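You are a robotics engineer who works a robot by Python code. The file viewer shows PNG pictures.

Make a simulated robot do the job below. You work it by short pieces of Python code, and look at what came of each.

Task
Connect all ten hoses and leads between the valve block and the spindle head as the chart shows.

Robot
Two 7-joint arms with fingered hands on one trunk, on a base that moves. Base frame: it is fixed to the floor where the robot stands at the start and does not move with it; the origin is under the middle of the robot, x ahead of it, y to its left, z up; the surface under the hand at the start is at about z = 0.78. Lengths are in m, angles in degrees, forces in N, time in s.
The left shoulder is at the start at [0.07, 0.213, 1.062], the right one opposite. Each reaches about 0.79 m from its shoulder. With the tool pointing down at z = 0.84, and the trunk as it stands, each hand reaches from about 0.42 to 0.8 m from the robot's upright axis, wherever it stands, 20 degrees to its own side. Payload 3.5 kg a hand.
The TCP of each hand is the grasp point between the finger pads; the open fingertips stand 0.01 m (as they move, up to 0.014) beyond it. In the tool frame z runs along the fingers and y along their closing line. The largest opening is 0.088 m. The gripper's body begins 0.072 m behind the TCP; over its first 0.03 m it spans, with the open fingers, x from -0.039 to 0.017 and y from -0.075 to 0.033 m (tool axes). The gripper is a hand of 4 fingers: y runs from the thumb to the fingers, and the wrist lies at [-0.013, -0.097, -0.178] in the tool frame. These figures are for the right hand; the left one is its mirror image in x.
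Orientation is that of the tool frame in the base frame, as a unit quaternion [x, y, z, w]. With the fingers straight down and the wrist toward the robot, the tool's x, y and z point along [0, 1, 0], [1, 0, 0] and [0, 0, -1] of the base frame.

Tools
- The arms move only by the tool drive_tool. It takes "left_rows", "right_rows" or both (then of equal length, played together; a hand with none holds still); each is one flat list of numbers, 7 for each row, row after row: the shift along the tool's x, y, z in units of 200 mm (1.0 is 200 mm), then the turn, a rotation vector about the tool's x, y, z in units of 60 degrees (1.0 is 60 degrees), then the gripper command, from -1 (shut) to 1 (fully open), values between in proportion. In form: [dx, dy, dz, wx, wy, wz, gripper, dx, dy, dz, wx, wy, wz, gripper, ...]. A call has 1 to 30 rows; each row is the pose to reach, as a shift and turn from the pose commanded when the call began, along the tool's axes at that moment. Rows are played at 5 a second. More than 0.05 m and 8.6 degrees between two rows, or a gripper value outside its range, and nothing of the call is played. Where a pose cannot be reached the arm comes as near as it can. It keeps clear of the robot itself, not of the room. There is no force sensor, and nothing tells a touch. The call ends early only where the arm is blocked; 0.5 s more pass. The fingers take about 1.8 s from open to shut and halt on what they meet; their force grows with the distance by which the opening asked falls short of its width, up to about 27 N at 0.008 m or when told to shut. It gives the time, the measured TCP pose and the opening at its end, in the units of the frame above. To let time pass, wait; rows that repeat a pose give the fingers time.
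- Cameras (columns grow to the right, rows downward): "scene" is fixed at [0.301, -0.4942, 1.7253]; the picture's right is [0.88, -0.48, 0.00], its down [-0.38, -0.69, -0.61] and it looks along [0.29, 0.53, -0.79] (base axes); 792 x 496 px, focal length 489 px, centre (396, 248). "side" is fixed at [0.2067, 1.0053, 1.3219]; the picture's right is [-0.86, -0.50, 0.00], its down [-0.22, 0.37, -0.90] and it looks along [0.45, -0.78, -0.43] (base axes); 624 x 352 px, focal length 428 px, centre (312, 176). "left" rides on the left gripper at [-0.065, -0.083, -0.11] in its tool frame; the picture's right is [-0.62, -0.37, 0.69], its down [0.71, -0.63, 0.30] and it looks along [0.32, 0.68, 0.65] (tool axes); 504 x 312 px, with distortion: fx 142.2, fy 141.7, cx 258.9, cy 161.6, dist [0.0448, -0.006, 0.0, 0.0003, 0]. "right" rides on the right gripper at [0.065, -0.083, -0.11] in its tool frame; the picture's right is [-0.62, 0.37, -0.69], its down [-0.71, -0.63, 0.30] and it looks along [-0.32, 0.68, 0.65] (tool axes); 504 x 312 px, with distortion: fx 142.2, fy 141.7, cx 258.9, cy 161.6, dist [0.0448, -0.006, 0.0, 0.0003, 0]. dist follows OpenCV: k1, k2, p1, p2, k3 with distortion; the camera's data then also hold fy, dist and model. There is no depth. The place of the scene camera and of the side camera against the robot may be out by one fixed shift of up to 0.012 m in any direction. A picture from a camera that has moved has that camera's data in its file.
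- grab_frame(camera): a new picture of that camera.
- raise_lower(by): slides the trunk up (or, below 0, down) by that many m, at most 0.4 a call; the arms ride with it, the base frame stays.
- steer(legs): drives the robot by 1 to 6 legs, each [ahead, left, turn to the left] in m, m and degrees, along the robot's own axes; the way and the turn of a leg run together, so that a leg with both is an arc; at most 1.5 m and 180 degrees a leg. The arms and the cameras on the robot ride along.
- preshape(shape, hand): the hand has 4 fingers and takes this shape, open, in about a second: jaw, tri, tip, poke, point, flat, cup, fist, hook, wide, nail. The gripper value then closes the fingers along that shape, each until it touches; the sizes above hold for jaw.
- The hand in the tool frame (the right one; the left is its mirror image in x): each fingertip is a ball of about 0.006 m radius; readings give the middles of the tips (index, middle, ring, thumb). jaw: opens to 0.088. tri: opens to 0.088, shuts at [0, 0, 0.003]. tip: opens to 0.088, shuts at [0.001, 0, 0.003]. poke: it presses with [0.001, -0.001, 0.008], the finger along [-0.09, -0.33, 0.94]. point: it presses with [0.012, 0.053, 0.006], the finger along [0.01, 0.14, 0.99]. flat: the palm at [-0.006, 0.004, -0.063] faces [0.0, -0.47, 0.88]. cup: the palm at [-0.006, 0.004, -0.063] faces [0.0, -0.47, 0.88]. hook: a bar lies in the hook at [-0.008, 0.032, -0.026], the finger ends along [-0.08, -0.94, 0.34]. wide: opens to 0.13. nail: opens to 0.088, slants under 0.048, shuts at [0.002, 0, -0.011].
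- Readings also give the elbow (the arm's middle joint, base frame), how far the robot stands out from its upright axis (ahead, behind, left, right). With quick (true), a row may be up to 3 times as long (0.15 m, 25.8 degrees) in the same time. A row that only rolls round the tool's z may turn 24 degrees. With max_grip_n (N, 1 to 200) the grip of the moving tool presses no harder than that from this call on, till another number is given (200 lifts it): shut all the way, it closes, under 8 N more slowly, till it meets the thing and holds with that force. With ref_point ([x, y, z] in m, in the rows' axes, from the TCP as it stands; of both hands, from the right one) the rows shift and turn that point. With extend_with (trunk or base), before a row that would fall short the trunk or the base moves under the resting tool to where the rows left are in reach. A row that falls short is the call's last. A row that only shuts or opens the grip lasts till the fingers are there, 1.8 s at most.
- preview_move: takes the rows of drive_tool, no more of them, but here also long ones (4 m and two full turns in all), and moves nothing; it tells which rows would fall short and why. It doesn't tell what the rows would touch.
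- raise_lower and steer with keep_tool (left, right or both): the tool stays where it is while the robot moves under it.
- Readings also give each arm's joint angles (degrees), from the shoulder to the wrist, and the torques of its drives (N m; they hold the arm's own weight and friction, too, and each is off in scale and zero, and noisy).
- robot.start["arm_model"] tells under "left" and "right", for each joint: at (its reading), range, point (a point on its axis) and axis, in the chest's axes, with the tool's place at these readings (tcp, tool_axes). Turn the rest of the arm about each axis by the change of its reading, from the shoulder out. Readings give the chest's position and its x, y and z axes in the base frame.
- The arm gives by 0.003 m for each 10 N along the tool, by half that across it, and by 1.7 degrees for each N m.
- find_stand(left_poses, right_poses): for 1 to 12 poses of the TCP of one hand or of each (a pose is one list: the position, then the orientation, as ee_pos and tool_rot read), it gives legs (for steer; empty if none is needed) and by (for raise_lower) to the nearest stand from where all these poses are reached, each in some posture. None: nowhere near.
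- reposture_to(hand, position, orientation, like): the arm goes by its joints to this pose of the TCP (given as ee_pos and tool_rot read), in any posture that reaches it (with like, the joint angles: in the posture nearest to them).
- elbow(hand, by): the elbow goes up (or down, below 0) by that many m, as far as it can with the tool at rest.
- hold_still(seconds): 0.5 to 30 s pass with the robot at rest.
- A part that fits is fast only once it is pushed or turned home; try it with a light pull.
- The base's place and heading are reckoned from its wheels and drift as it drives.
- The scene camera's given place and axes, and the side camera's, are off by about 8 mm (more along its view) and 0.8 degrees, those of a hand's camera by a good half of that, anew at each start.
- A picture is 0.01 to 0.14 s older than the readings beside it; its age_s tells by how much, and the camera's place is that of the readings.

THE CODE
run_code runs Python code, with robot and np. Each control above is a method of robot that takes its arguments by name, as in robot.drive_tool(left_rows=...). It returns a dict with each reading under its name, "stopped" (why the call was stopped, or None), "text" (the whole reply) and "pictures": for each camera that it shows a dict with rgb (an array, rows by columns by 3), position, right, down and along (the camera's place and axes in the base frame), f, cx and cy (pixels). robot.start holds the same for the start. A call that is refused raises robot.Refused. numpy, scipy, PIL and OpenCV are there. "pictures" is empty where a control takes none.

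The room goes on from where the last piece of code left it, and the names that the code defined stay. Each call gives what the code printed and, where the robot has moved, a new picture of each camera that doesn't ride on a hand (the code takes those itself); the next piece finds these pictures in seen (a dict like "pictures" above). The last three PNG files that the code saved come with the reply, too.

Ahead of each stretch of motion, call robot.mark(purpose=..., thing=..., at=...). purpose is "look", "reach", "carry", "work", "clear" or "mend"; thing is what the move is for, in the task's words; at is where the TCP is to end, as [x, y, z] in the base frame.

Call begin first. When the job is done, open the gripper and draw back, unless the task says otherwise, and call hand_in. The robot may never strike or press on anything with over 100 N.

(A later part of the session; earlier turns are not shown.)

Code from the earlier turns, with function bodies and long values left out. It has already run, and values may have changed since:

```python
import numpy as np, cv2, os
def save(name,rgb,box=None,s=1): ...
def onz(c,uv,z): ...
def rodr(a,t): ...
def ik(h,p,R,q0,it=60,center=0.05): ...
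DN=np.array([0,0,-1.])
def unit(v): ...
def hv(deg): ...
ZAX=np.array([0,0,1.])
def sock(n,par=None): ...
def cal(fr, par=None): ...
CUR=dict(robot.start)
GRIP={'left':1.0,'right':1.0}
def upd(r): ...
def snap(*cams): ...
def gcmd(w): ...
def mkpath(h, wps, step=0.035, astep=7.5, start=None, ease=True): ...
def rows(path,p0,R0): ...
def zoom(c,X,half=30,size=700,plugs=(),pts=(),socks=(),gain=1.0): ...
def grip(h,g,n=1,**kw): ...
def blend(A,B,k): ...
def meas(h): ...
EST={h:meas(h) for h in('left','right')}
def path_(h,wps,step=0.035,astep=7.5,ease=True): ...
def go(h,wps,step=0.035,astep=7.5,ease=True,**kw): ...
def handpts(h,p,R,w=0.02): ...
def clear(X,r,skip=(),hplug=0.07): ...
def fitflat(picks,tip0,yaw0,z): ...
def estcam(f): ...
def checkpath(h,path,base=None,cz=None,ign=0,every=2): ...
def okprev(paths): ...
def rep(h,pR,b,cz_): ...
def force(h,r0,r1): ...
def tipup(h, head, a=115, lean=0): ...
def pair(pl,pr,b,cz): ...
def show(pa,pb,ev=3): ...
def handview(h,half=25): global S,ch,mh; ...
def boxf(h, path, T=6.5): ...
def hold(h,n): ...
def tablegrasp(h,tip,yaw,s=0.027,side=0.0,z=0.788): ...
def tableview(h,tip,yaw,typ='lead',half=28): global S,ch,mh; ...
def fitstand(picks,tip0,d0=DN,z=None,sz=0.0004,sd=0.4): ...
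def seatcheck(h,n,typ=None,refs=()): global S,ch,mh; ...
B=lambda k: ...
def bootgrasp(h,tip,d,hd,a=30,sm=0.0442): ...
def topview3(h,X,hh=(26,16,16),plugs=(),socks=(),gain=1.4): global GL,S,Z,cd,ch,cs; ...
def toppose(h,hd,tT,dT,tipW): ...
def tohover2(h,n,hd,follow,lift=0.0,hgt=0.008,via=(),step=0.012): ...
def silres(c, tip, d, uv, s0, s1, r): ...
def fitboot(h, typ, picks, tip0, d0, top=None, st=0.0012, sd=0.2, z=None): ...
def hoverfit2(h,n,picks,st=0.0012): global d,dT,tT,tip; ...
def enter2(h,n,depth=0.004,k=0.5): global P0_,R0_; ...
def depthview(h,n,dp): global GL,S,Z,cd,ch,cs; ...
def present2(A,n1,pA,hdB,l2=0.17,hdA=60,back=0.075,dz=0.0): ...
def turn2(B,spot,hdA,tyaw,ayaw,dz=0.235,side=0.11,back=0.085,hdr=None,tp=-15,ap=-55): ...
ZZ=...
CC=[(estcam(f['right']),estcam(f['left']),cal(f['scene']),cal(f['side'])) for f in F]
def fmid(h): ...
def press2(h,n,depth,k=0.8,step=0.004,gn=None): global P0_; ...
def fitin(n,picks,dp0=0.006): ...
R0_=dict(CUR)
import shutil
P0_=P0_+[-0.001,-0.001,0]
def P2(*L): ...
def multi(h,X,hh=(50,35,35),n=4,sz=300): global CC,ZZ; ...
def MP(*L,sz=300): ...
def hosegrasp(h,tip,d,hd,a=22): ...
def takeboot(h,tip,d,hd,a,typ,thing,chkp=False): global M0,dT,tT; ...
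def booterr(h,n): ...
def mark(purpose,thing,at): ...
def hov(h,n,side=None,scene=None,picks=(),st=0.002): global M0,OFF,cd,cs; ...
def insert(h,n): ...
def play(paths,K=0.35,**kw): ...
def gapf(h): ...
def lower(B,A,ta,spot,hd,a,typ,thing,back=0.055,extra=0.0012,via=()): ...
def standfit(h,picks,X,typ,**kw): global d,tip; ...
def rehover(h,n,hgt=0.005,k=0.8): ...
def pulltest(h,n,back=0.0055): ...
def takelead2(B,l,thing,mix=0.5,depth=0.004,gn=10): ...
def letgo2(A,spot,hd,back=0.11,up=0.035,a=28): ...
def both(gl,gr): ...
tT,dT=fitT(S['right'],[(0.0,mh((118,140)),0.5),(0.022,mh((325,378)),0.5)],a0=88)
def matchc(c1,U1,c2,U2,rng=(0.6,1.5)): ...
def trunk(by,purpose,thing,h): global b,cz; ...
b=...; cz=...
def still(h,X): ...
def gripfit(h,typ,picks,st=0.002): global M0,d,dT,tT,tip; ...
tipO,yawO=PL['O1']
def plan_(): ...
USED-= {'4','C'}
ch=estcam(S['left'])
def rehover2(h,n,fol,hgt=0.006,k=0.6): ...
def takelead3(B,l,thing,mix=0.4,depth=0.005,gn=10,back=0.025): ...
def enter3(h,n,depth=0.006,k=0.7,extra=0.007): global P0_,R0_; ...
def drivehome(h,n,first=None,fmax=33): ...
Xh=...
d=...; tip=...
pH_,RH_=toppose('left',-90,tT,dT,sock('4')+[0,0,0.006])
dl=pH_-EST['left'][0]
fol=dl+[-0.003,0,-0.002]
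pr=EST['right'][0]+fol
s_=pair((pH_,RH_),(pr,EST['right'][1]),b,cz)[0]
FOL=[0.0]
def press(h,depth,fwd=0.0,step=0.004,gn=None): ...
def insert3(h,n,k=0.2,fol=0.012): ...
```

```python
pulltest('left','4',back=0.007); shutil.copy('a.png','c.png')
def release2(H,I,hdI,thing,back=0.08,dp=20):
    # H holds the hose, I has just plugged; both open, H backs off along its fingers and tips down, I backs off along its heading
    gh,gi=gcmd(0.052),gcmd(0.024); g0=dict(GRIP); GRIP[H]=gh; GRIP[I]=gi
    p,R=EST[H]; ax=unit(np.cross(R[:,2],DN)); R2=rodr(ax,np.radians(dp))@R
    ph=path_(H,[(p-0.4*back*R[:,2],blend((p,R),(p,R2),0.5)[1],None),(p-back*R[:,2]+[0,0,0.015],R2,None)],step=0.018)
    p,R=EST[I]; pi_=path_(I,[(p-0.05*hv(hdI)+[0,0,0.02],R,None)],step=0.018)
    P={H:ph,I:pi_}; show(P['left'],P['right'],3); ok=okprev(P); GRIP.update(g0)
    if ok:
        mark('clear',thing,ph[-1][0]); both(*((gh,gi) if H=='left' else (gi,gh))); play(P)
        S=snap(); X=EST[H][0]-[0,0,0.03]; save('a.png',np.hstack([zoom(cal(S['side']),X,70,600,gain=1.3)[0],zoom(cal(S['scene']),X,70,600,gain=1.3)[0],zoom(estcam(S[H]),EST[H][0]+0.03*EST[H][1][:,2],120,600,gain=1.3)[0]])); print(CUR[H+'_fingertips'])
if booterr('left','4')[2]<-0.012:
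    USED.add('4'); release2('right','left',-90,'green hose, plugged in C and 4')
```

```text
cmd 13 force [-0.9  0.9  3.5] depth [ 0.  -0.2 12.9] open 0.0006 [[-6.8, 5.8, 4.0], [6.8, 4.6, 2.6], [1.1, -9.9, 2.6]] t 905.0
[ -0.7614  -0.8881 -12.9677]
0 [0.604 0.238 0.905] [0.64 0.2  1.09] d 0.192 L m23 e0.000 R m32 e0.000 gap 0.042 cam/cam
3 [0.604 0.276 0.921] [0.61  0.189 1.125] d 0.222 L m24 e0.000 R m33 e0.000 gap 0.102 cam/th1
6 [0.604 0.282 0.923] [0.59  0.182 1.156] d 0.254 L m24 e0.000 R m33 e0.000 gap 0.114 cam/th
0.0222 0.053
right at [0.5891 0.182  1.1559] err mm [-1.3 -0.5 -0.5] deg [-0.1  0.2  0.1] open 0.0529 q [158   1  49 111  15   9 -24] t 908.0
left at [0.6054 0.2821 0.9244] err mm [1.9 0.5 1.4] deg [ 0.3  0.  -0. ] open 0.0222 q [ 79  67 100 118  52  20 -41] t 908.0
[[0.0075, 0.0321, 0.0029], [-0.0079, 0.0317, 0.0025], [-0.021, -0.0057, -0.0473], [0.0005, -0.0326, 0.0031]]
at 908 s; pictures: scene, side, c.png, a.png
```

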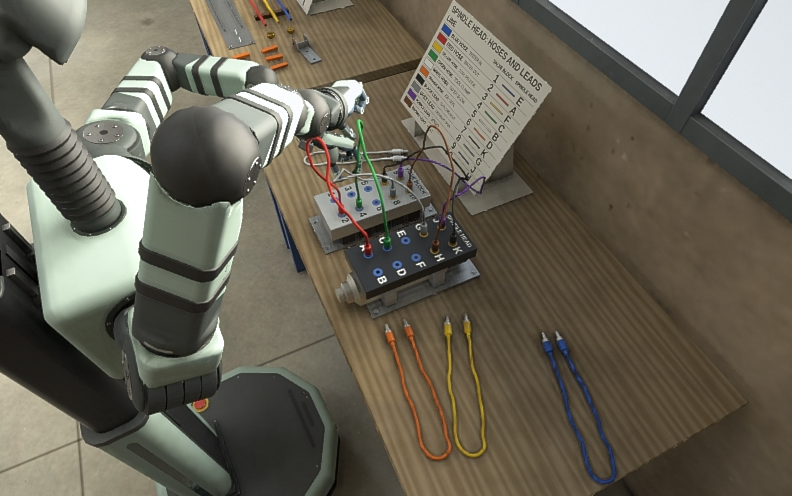

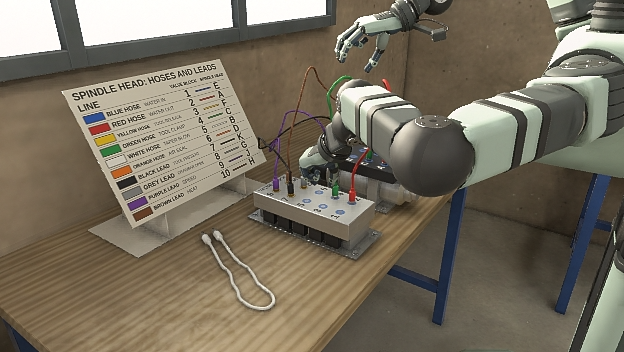

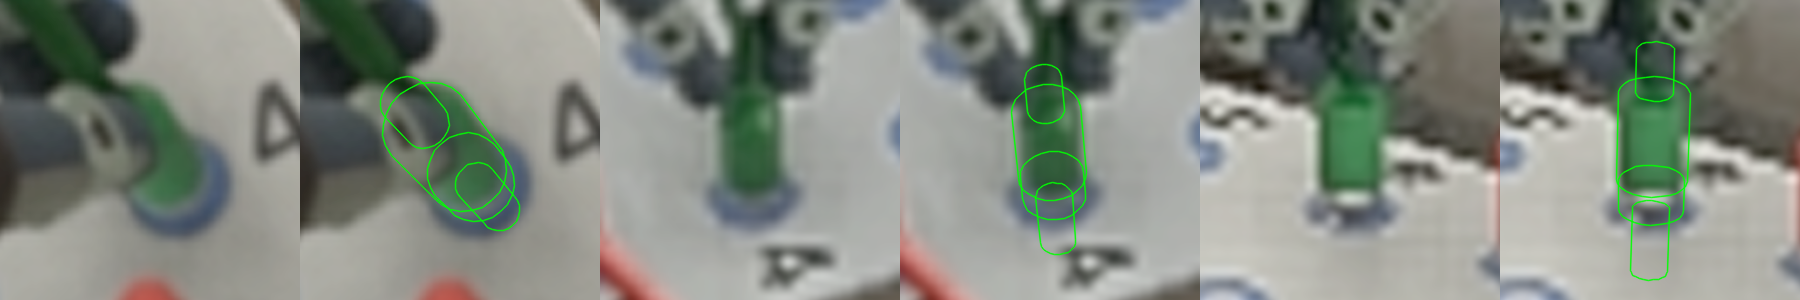

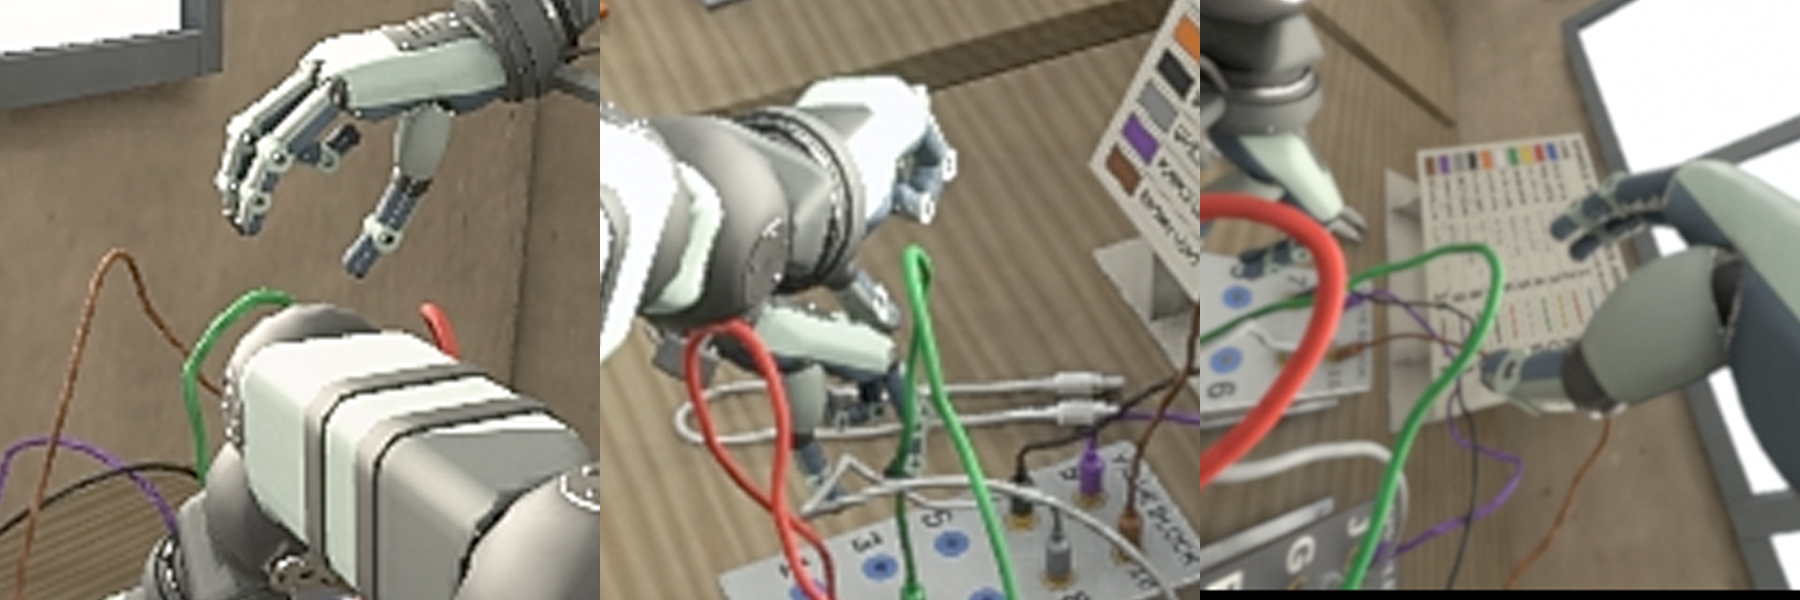

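```python
MEND=False
pg,Rg=tablegrasp('right',tipO,yawO,0.0325,-0.001,0.7862); hov_=pg+[0,0,0.045]
p,R=EST['right']
pr=path_('right',[(np.array([0.595,0.10,1.185]),None,None),(np.array([0.585,-0.03,1.12]),blend((p,R),(p,Rg),0.4)[1],None),(np.array([0.545,-0.075,0.95]),blend((p,R),(p,Rg),0.9)[1],gcmd(0.0235)),(hov_,Rg,None)],step=0.033,astep=7.5)
spot=np.array([0.634,0.254,0.8605]); pw,Rw=bootgrasp('left',spot,DN,-88,22,0.0492); pw=pw-0.13*hv(-88)+[0,0,0.04]
pl=path_('left',[(pw,Rw,gcmd(0.028))],step=0.02)
P={'left':pl,'right':pr}; w=min(checkpath('right',pr),checkpath('left',pl)); print([handpts('right',*x[:2])[0][-1].round(2).tolist() for x in pr[::2]])
for hd in (-80,-86,-92,-98): print(hd,rep('left',bootgrasp('left',spot,DN,hd,22,0.0492),b,cz),rep('left',bootgrasp('left',sock('6')-[0,0,0.015],DN,hd,22,0.0492),b,cz))
if w>0.005 and okprev(P):
    mark('reach','orange hose plug',hov_); play(P); tableview('right',tipO,yawO,'hose')
```

```text
right rows 19 min margin 7 ikerr 0.000 closest 0.034 ('th3', 'spindle', 18)
left rows 8 min margin 27 ikerr 0.000 closest 0.044 ('idx1', '7', 0)
[[0.44, 0.14, 1.22], [0.44, 0.08, 1.24], [0.44, 0.04, 1.24], [0.44, 0.01, 1.23], [0.45, -0.0, 1.19], [0.45, -0.0, 1.15], [0.45, 0.0, 1.1], [0.46, 0.01, 1.04], [0.45, 0.02, 0.99], [0.45, 0.02, 0.95]]
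-80 m27 0.012 th1/4 m31 -0.007 th2/4
-86 m29 0.015 th1/4 m32 -0.003 th2/4
-92 m31 0.018 th1/4 m34 -0.006 idx2/8
-98 m34 0.020 ringA/7 m37 -0.007 idx2/8
left at [0.6299 0.3858 0.955 ] err mm [ 0.5  0.8 -0.2] deg [-0.   0.1 -0.1] open 0.0263 q [ 83  76 102 105  53   4 -53] t 912.3
right at [ 0.5175 -0.0685  0.8299] err mm [-1.1 -0.1 -1.3] deg [ 0.  -0.  -0.1] open 0.0251 q [116   0  33 130  56  37  46] t 912.3
at 912 s; pictures: scene, side, a.png
```

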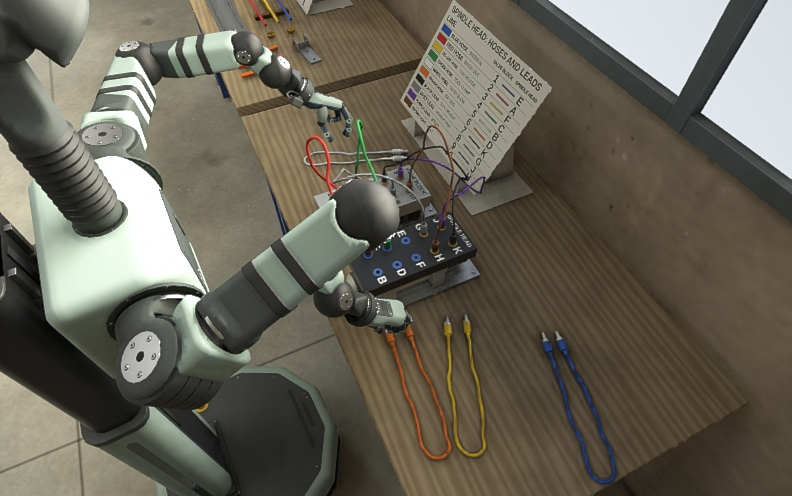

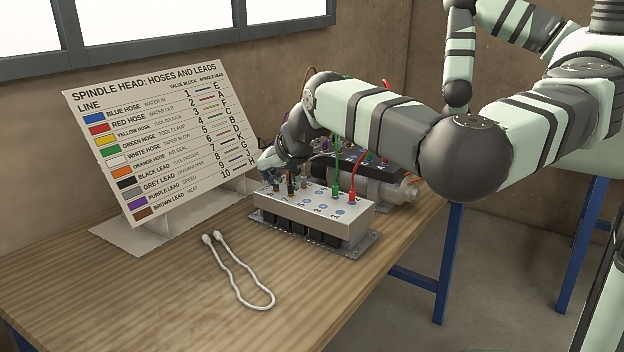

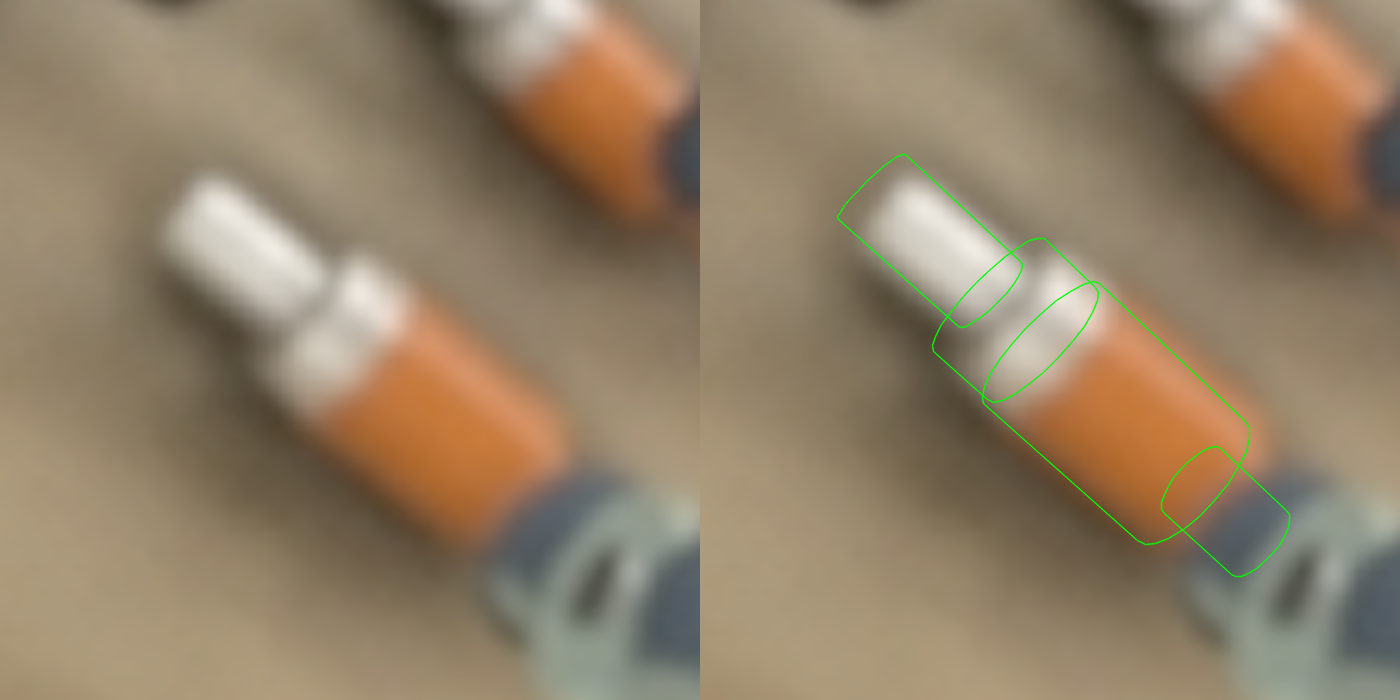

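```python
tipO,yawO=fitflat([(ch,0,mh((190,210)),0.5),(ch,0.022,mh((362,357)),0.4),(ch,0.043,mh((521,497)),0.6)],tipO,yawO,0.7885)
pg,Rg=tablegrasp('right',tipO,yawO,0.0325,-0.0005,0.7862); X_,r_=handpts('right',pg,Rg,0.024); print([('%.3f'%c[0],)+c[1:] for c in clear(X_,r_) if c[2]!='table'][:3])
mark('reach','orange hose plug',pg); r0=dict(CUR)
go('right',[(pg+[0,0,0.012],Rg,None),(pg,Rg,None)],step=0.014,K=0); print('force',force('right',r0,CUR)[0])
grip('right',-1,n=3,max_grip_n=9); print(gapf('right'),CUR['right_fingertips']); handview('right')
```

```text
flat [ 0.5268 -0.0399 76.4541] [ 0.2 -0.   0.3  0.5 -0.9 -0.8]
[('0.013', 'cam', 'nose'), ('0.034', 'strut', 'nose'), ('0.035', 'cam', 'spindle')]
right at [ 0.5192 -0.0719  0.7892] err mm [ 0.5 -0.6  3. ] deg [-0.1 -0.  -0.2] open 0.0255 q [109   0  29 125  52  43  42] t 913.8
force [-0.3  0.6 -6.1]
right open 0.0152 tips [[0.0074, 0.013, 0.0033], [0.0005, -0.0102, 0.0001]] t 914.9
23.0 [[0.0074, 0.013, 0.0033], [-0.0069, 0.0127, 0.0032], [-0.0206, -0.0058, -0.0536], [0.0005, -0.0102, 0.0001]]
at 915 s; pictures: scene, side, a.png
```

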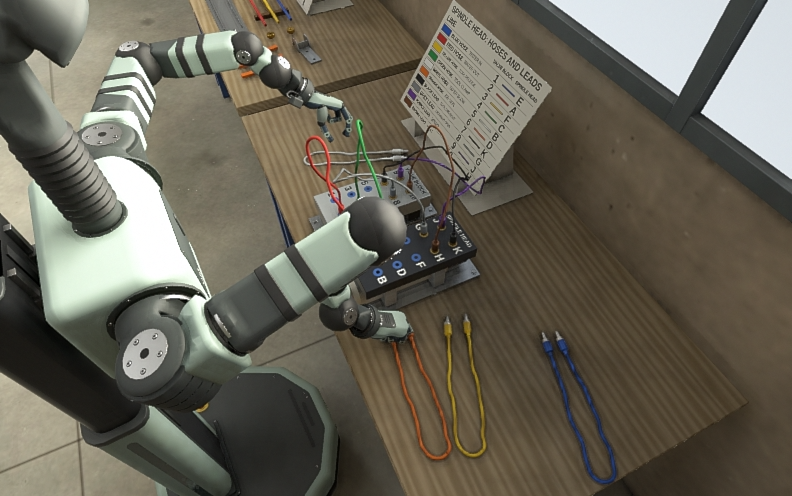

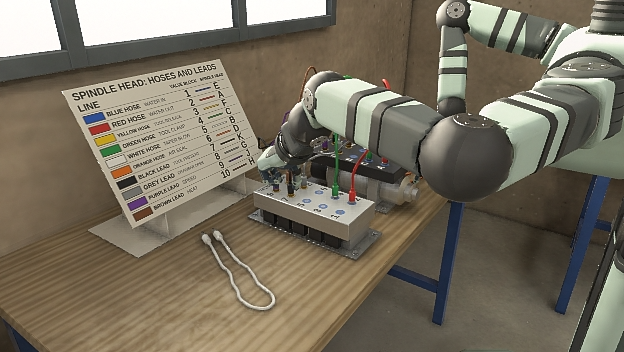

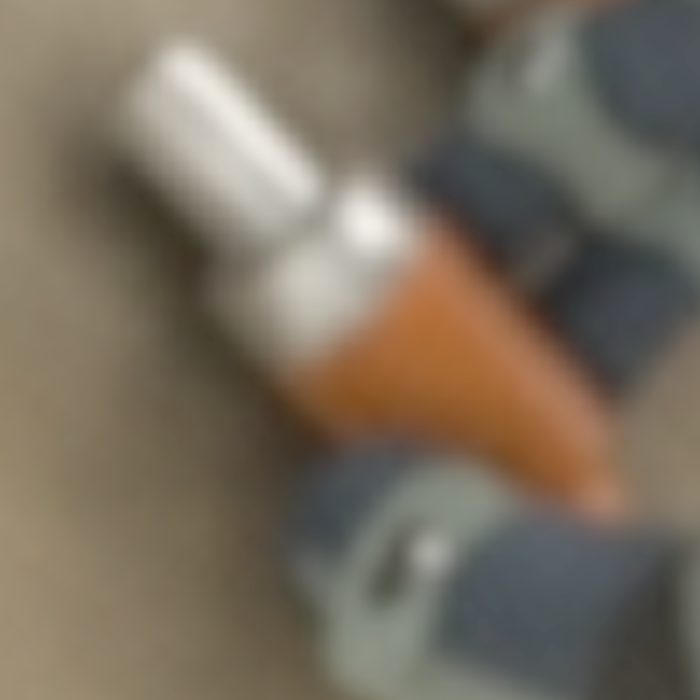

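```python
for P_ in [(0.59,-0.11,1.30),(0.63,-0.08,1.55),(0.665,0.03,1.60),(0.67,0.15,1.60),(0.665,0.25,1.59),(0.64,0.255,1.48),(0.635,0.254,1.40)]:
    print(P_,[(hd,rep('right',(np.array(P_),tipup('right',hd,92)),b,cz).split()[0]) for hd in (30,45,60,72,85)])
S=snap('scene','side'); cs=cal(S['scene']); cd=cal(S['side'])
save('a.png',zoom(cs,np.array([0.64,0.16,1.0]),80,900,gain=1.3,pts=[np.array([0.665,y,z]) for y in (0,0.05,0.1,0.15,0.2,0.25) for z in (1.055,)])[0])
```

```text
(0.59, -0.11, 1.3) [(30, 'm0'), (45, 'X'), (60, 'X'), (72, 'X'), (85, 'X')]
(0.63, -0.08, 1.55) [(30, 'X'), (45, 'X'), (60, 'X'), (72, 'm9'), (85, 'm10')]
(0.665, 0.03, 1.6) [(30, 'm7'), (45, 'm10'), (60, 'm12'), (72, 'm12'), (85, 'm18')]
(0.67, 0.15, 1.6) [(30, 'X'), (45, 'm3'), (60, 'm13'), (72, 'm15'), (85, 'm22')]
(0.665, 0.25, 1.59) [(30, 'X'), (45, 'X'), (60, 'X'), (72, 'm0'), (85, 'X')]
(0.64, 0.255, 1.48) [(30, 'X'), (45, 'm3'), (60, 'm17'), (72, 'm25'), (85, 'm27')]
(0.635, 0.254, 1.4) [(30, 'X'), (45, 'm7'), (60, 'm22'), (72, 'm30'), (85, 'm33')]
at 915 s; pictures: a.png
```

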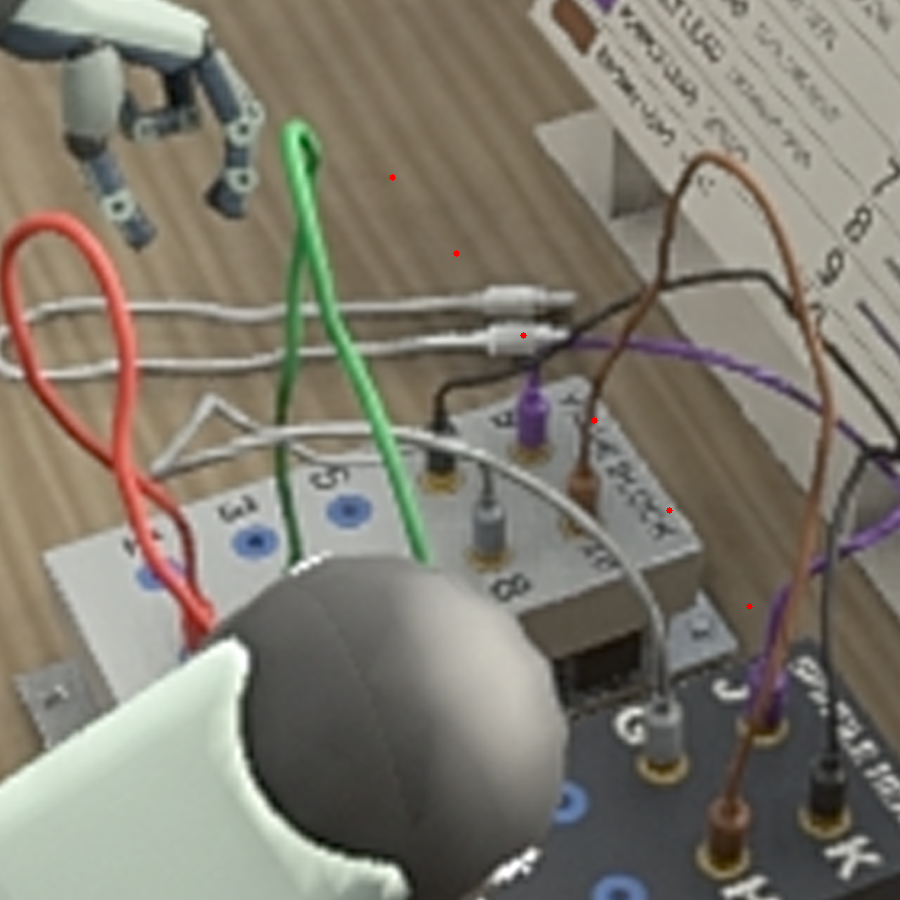

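```python
p,R=EST['right']; RU=tipup('right',25,92)
w1=[(p+[0.003,-0.004,0.04],R,None),(np.array([0.565,-0.11,0.94]),blend((p,R),(p,RU),0.3)[1],None),(np.array([0.62,-0.12,1.12]),blend((p,R),(p,RU),0.8)[1],None),(np.array([0.622,-0.09,1.27]),RU,None)]
w2=[(np.array([0.625,-0.075,1.37]),tipup('right',40,92),None),(np.array([0.645,-0.06,1.50]),tipup('right',65,92),None),(np.array([0.65,0.02,1.585]),tipup('right',74,92),None),(np.array([0.655,0.13,1.595]),tipup('right',76,92),None),(np.array([0.65,0.225,1.565]),None,None),(np.array([0.64,0.255,1.48]),None,None)]
p1=path_('right',w1,step=0.035,astep=7.5)
p1=path_('right',w1,step=0.035,astep=7.5,ease=False); p2=mkpath('right',w2,step=0.018,astep=6,start=p1[-1][:2],ease=False)
pa=boxf('right',p1+p2); checkpath('right',pa,ign=3); print(okprev({'right':pa}))
q=np.radians(CUR['right_joint angles']); Rb=rodr(ZAX,np.radians(b[2])); c0=np.array([b[0]+0.003,b[1],cz])
for i,(p_,R_,g_) in enumerate(pa):
    q,e,m=ik('right',Rb.T@(p_-c0),Rb.T@R_,q,it=20)
    if i%4==0: print(i,p_.round(3),np.degrees(q).round(),'m%d %.3f'%(m,e))
```

```text
right rows 60 min margin 1 ikerr 0.000 closest 0.012 ('th1', 'table', 0)
True
0 [ 0.519 -0.072  0.79 ] [106.   4.  32. 124.  55.  44.  39.] m19 0.000
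4 [ 0.533 -0.085  0.849] [117.  12.  32. 133.  53.  47.  42.] m11 0.000
8 [ 0.57  -0.109  0.955] [132.  33.  31. 141.  46.  54.  39.] m2 0.000
12 [ 0.606 -0.118  1.058] [140.  40.  37. 143.  54.  60.  62.] m0 0.000
16 [ 0.62  -0.11   1.174] [158.  12.  30. 143.  63.  52. 117.] m1 0.000
20 [ 0.622 -0.089  1.282] [165.  25.  47. 136.  70.  39. 108.] m4 0.000
24 [ 0.625 -0.077  1.358] [154.  46.  73. 125.  68.  33.  74.] m15 0.000
28 [ 0.633 -0.069  1.428] [143.  52.  90. 110.  59.  20.  47.] m25 0.000
32 [ 0.644 -0.057  1.497] [142.  47.  95.  90.  52.   2.  31.] m28 0.000
36 [ 0.648 -0.021  1.555] [145.  35.  94.  69.  50. -10.  25.] m25 0.000
40 [0.651 0.04  1.586] [147.  23.  92.  55.  47. -16.  25.] m23 0.000
44 [0.654 0.11  1.593] [147.  11.  89.  45.  44. -18.  28.] m22 0.000
48 [0.653 0.179 1.584] [148.   1.  85.  40.  40. -17.  34.] m22 0.000
52 [0.648 0.233 1.545] [145.  -0.  88.  49.  39.  -6.  38.] m22 0.000
56 [0.642 0.253 1.494] [139.   3.  93.  64.  40.   7.  40.] m26 0.000
at 915 s; pictures: scene, side
```

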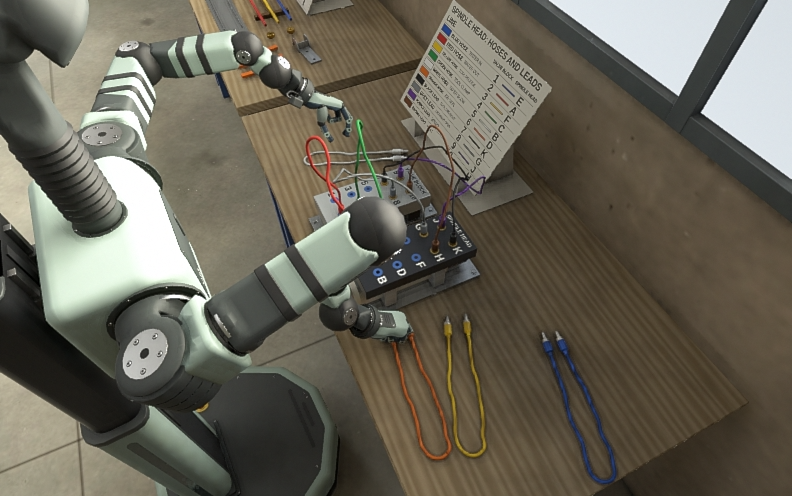

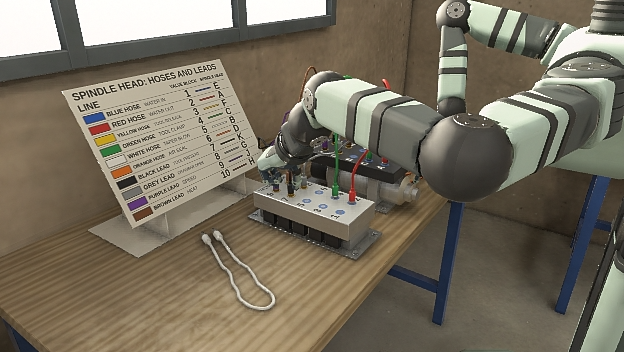

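```python
w1=[(p+[0.003,-0.004,0.04],R,None),(np.array([0.585,-0.11,0.93]),blend((p,R),(p,RU),0.3)[1],None),(np.array([0.655,-0.12,1.10]),blend((p,R),(p,RU),0.8)[1],None),(np.array([0.65,-0.10,1.22]),RU,None),(np.array([0.622,-0.08,1.30]),tipup('right',28,92),None)]
p1=path_('right',w1,step=0.033,astep=7.5,ease=False); p2=mkpath('right',[(np.array([0.622,-0.075,1.37]),tipup('right',40,92),None)],step=0.014,astep=6,start=p1[-1][:2],ease=False)
pa=boxf('right',p1+p2,4); w=checkpath('right',pa,ign=3)
if w>0.005 and okprev({'right':pa}):
    mark('carry','orange hose',pa[-1][0]); play({'right':pa}); print(gapf('right'))
```

```text
right rows 28 min margin 4 ikerr 0.000 closest 0.016 ('th1', 'table', 0)
right at [ 0.6222 -0.0758  1.3699] err mm [ 0.2 -0.8 -0.1] deg [ 0.1 -0.2  0. ] open 0.0114 q [159  46  68 124  63  30  72] t 921.0
21.6
at 921 s; pictures: scene, side
```

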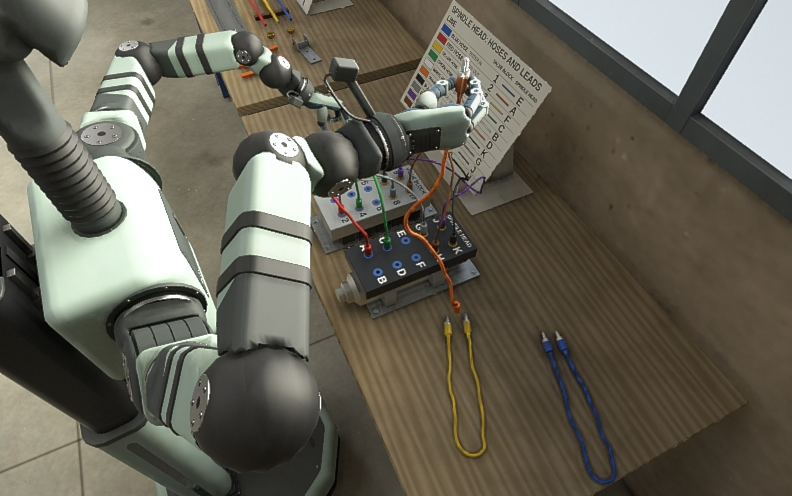

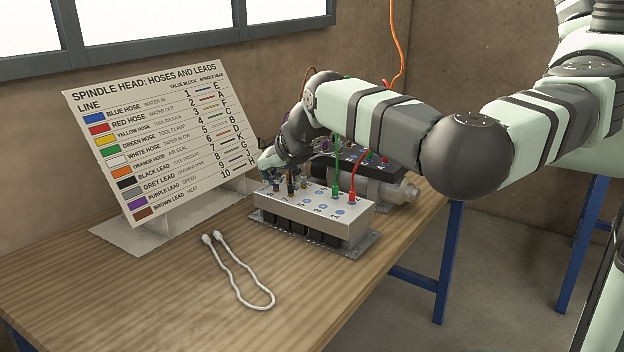

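```python
Xh=np.array([0.635,-0.07,0.86]); multi('right',Xh,hh=(40,40,40)); print(gapf('right'))
```

```text
21.6
at 927 s; pictures: a.png
```

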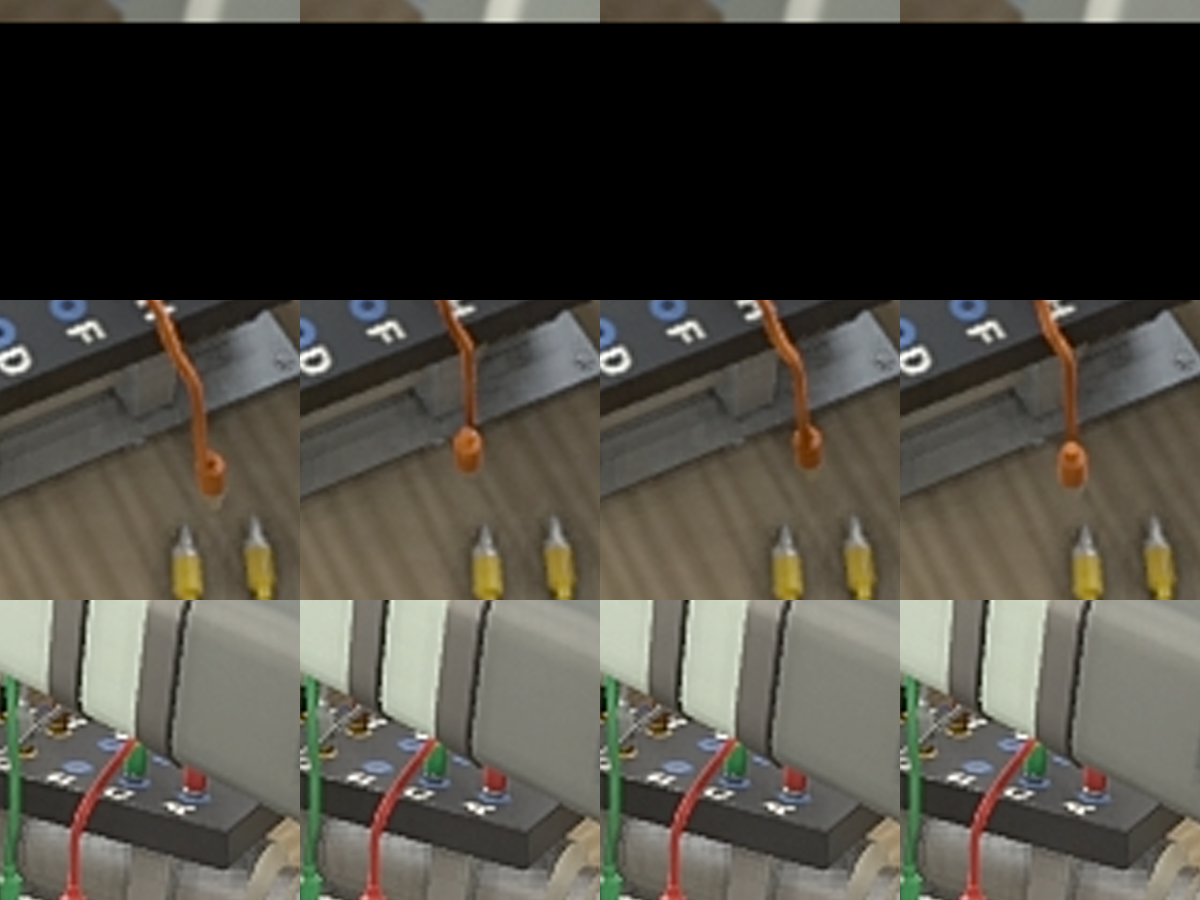

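```python
o_=onz(CC[0][1],np.array([ZZ[1][1]((190,160))]),0.862)[0]-EST['right'][0]; print(o_); o2=rodr(ZAX,np.radians(36))@o_; print(o2); ox,oy=o2[:2]
w2=[(np.array([0.632,-0.07,1.49]),tipup('right',62,92),None),(np.array([0.648-ox,0.01,1.585]),tipup('right',74,92),None),(np.array([0.655-ox,0.13,1.595]),tipup('right',76,92),None),(np.array([0.655-ox,0.235-oy,1.565]),None,None),(np.array([0.645-ox,0.262-oy,1.47]),None,None)]
pa=boxf('right',path_('right',w2,step=0.02,astep=6,ease=False)); w=checkpath('right',pa)
if okprev({'right':pa}):
    mark('carry','orange hose',pa[-1][0]); play({'right':pa}); print(gapf('right')); Xh=np.array([0.645,0.262,0.955]); multi('left',Xh,hh=(60,35,35))
```

```text
[ 0.0275 -0.0106 -0.508 ]
[ 0.0285  0.0076 -0.508 ]
right rows 35 min margin 16 ikerr 0.000 closest 0.369 ('mid', 'chart', 0)
right at [0.6156 0.2537 1.4709] err mm [-1.  -0.7  0.9] deg [-0.1  0.1 -0. ] open 0.0123 q [146   6  84  76  36   9  52] t 938.5
22.6
at 941 s; pictures: scene, side, a.png
```

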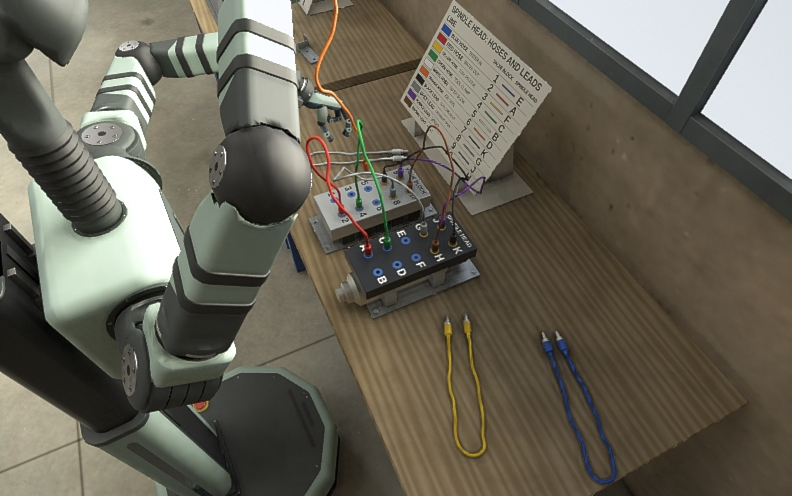

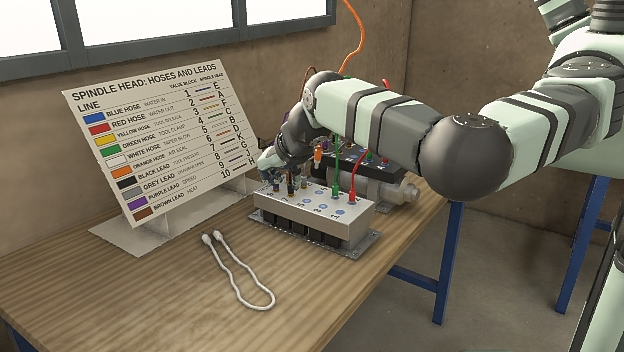

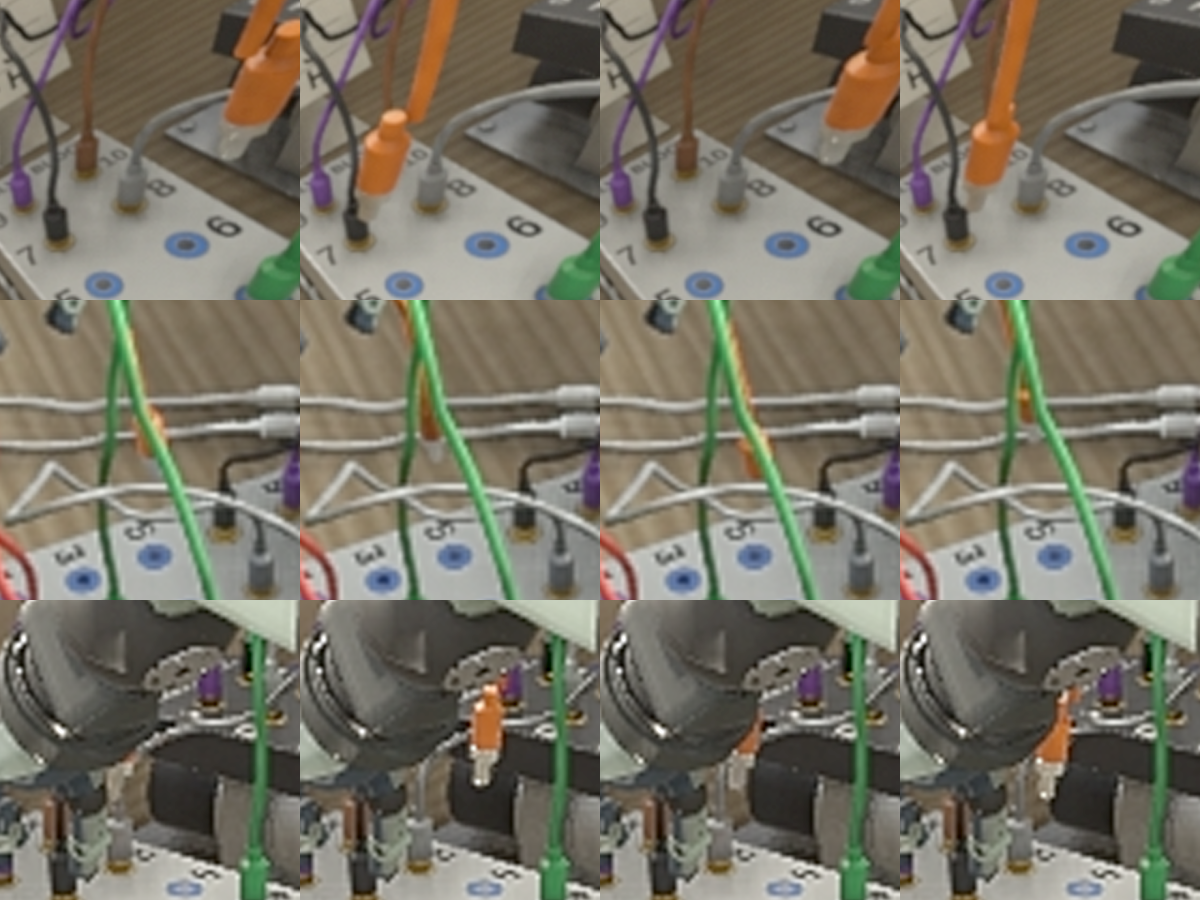

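```python
import time
time.sleep(3.0); multi('left',Xh,hh=(50,28,28))
```

```text
at 945 s; pictures: a.png
```

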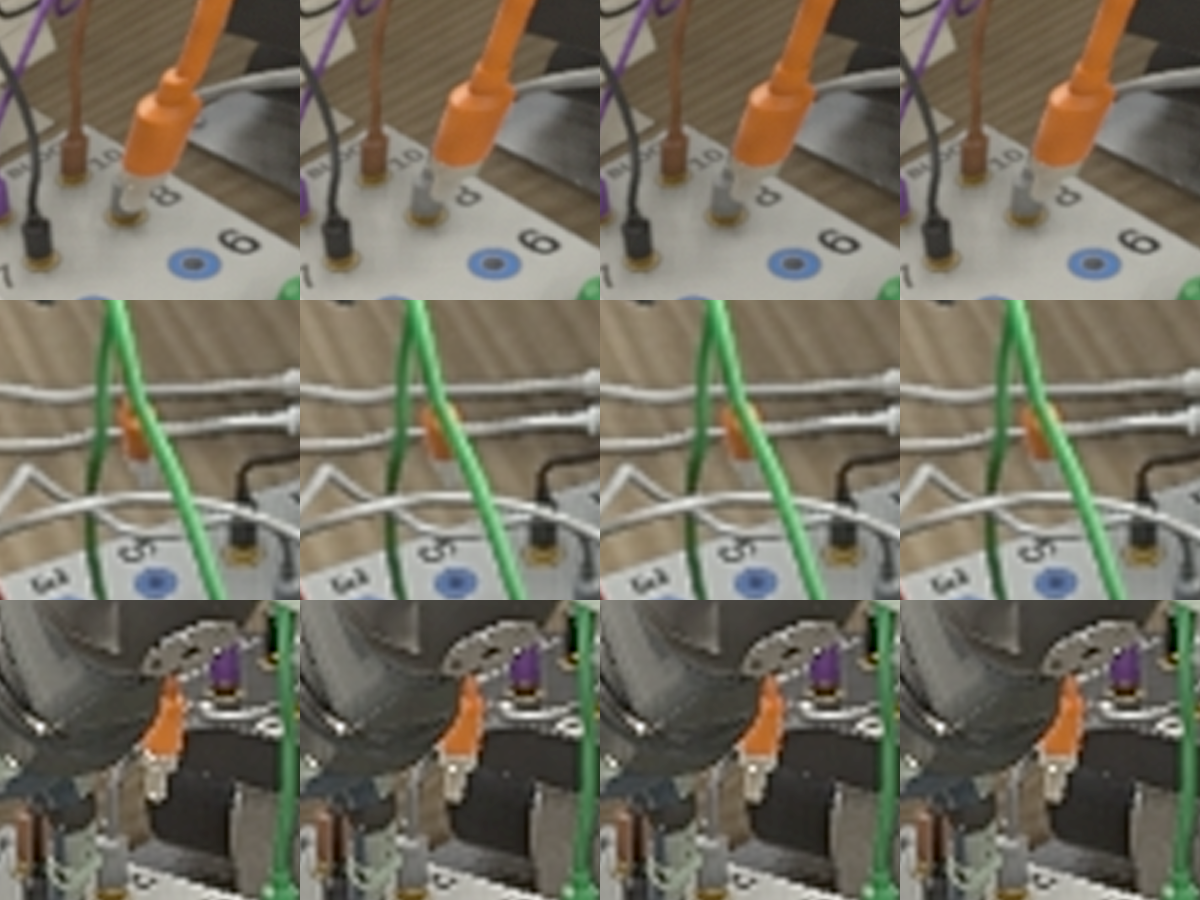

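```python
ta,da=fitstand(MP((0,0,138,192,0.7),(0,0.022,160,147,0.6),(0,0.043,182,100,0.6),(1,0,146,472,0.7),(1,0.043,140,415,0.8),(2,0,155,796,0.5),(2,0.022,163,752,0.5),(2,0.043,170,708,0.7)),Xh-[0,0,0.02]); print(EST['right'][0]-ta)
def lower2(B,A,ta,da,X,hd,thing,back=0.06,T=6.5,a=22):
    pB,RB=EST[B]; pe=pB+X-ta
    pb=boxf(B,boxf(B,path_(B,[(pe,None,None)],step=0.014,ease=False),T),3)
    pg,Rg=bootgrasp(A,X,da,hd,a,sm=0.0492); pre=pg-back*hv(hd)+[0,0,0.012]
    pa=path_(A,[(pre,Rg,gcmd(0.028))],step=0.02)
    P={B:pb,A:hold(A,max(0,len(pb)-len(pa)))+pa}; checkpath(A,pa,ign=3); PP={B:(pe,RB),A:(pg,Rg)}; print(pair(PP['left'],PP['right'],b,cz)[0],rep(A,(pg,Rg),b,cz))
    if okprev(P):
        mark('reach',thing,pre); play(P); time.sleep(3.0); multi(A,X-0.025*da,hh=(40,22,22))
Xs=sock('6')+[0,0.008,0.009]
print(rep('left',bootgrasp('left',Xs,da,-87,22,0.0492),b,cz))
lower2('right','left',ta,da,Xs,-87,'orange hose plug for socket 6')
```

```text
res [ 0.   0.8  0.4 -0.7  1.9  0.3 -1.3  1.4  2.3 -2.3 -0.3 -1.3  0.  -0.9 -1.  -0.1 -1.1] sd mm [0.7 0.8 0.7] deg [1.4 0.9] tip [0.6454 0.2637 0.9364] d [ 0.184  0.011 -0.983] lean 11
[-0.0292 -0.0095  0.5339]
m23 -0.004 th1/4
left rows 7 min margin 25 ikerr 0.000 closest 0.031 ('idx1', '7', 6)
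L m23 e0.000 R m31 e0.000 gap 0.276 j5/th1 m23 -0.004 th1/4
right at [0.617  0.2238 1.404 ] err mm [-0.  -0.9  0.7] deg [-0.1  0.1  0. ] open 0.0118 q [142  15  81  94  33  20  54] t 948.5
left at [0.6316 0.2938 0.9359] err mm [-1.5 -0.8  0.7] deg [-0.2  0.3  0. ] open 0.0263 q [ 77  71  97 120  37  26 -48] t 948.5
at 949 s; pictures: scene, side, a.png
```

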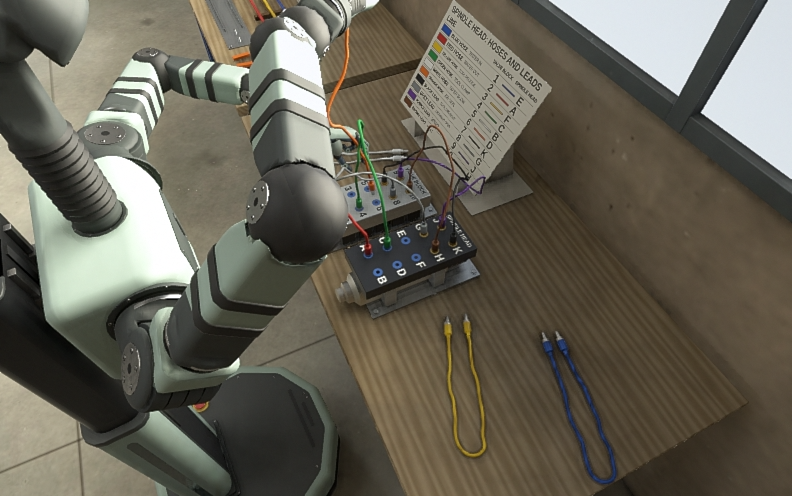

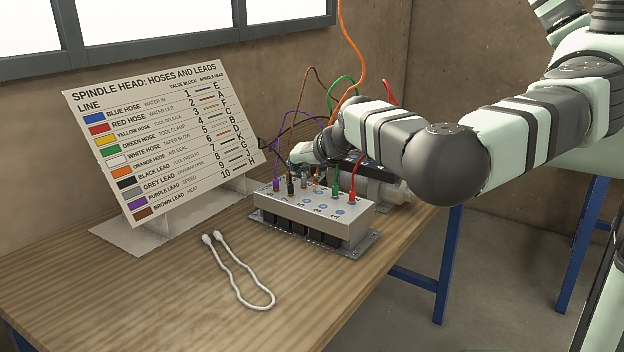

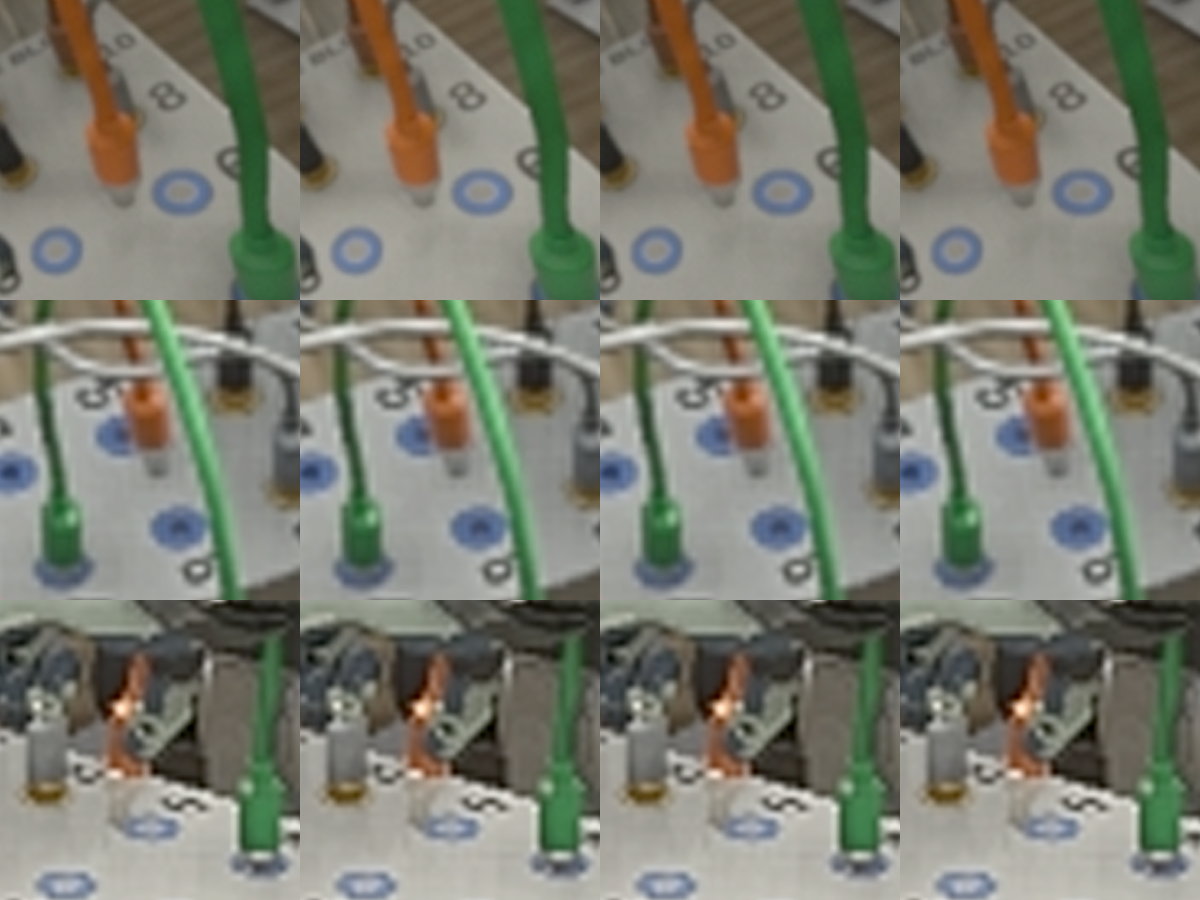

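```python
tip,d=fitstand(MP((0,0,123,198,0.7),(0,0.022,116,165,0.6),(0,0.043,110,132,0.6),(1,0,157,468,0.6),(1,0.022,151,437,0.6),(1,0.043,145,402,0.6),(2,0,119,818,0.7),(2,0.022,126,770,0.6)),Xs,da)
for hd in (-84,-88,-92):
    pg,Rg=bootgrasp('left',tip,d,hd,22,0.0492); X_,r_=handpts('left',pg,Rg,0.022); print(hd,[('%.3f'%c[0],)+c[1:] for c in clear(X_,r_)[:3]])
save('a.png',np.hstack([zoom(c,tip-0.025*d,k,400,gain=1.4,plugs=[(tip,d,'hose')])[0] for c,k in zip(CC[0],(30,18,18))]))
```

```text
res [ 0.   0.1 -0.1  0.6  0.5  0.3 -0.6  0.5  0.8 -0.1 -0.8 -0.7 -1.2 -1.   1.5 -0.2 -0.5] sd mm [0.8 0.7 0.8] deg [1.5 1.3] tip [0.6492 0.246  0.8695] d [ 0.147  0.068 -0.987] lean 9
-84 [('0.004', 'th1', '4'), ('0.014', 'th', '4'), ('0.015', 'th2', '4')]
-88 [('0.006', 'th1', '4'), ('0.015', 'th', '4'), ('0.015', 'idx1', '8')]
-92 [('0.008', 'th1', '4'), ('0.014', 'idx1', '8'), ('0.015', 'th', '4')]
at 949 s; pictures: a.png
```

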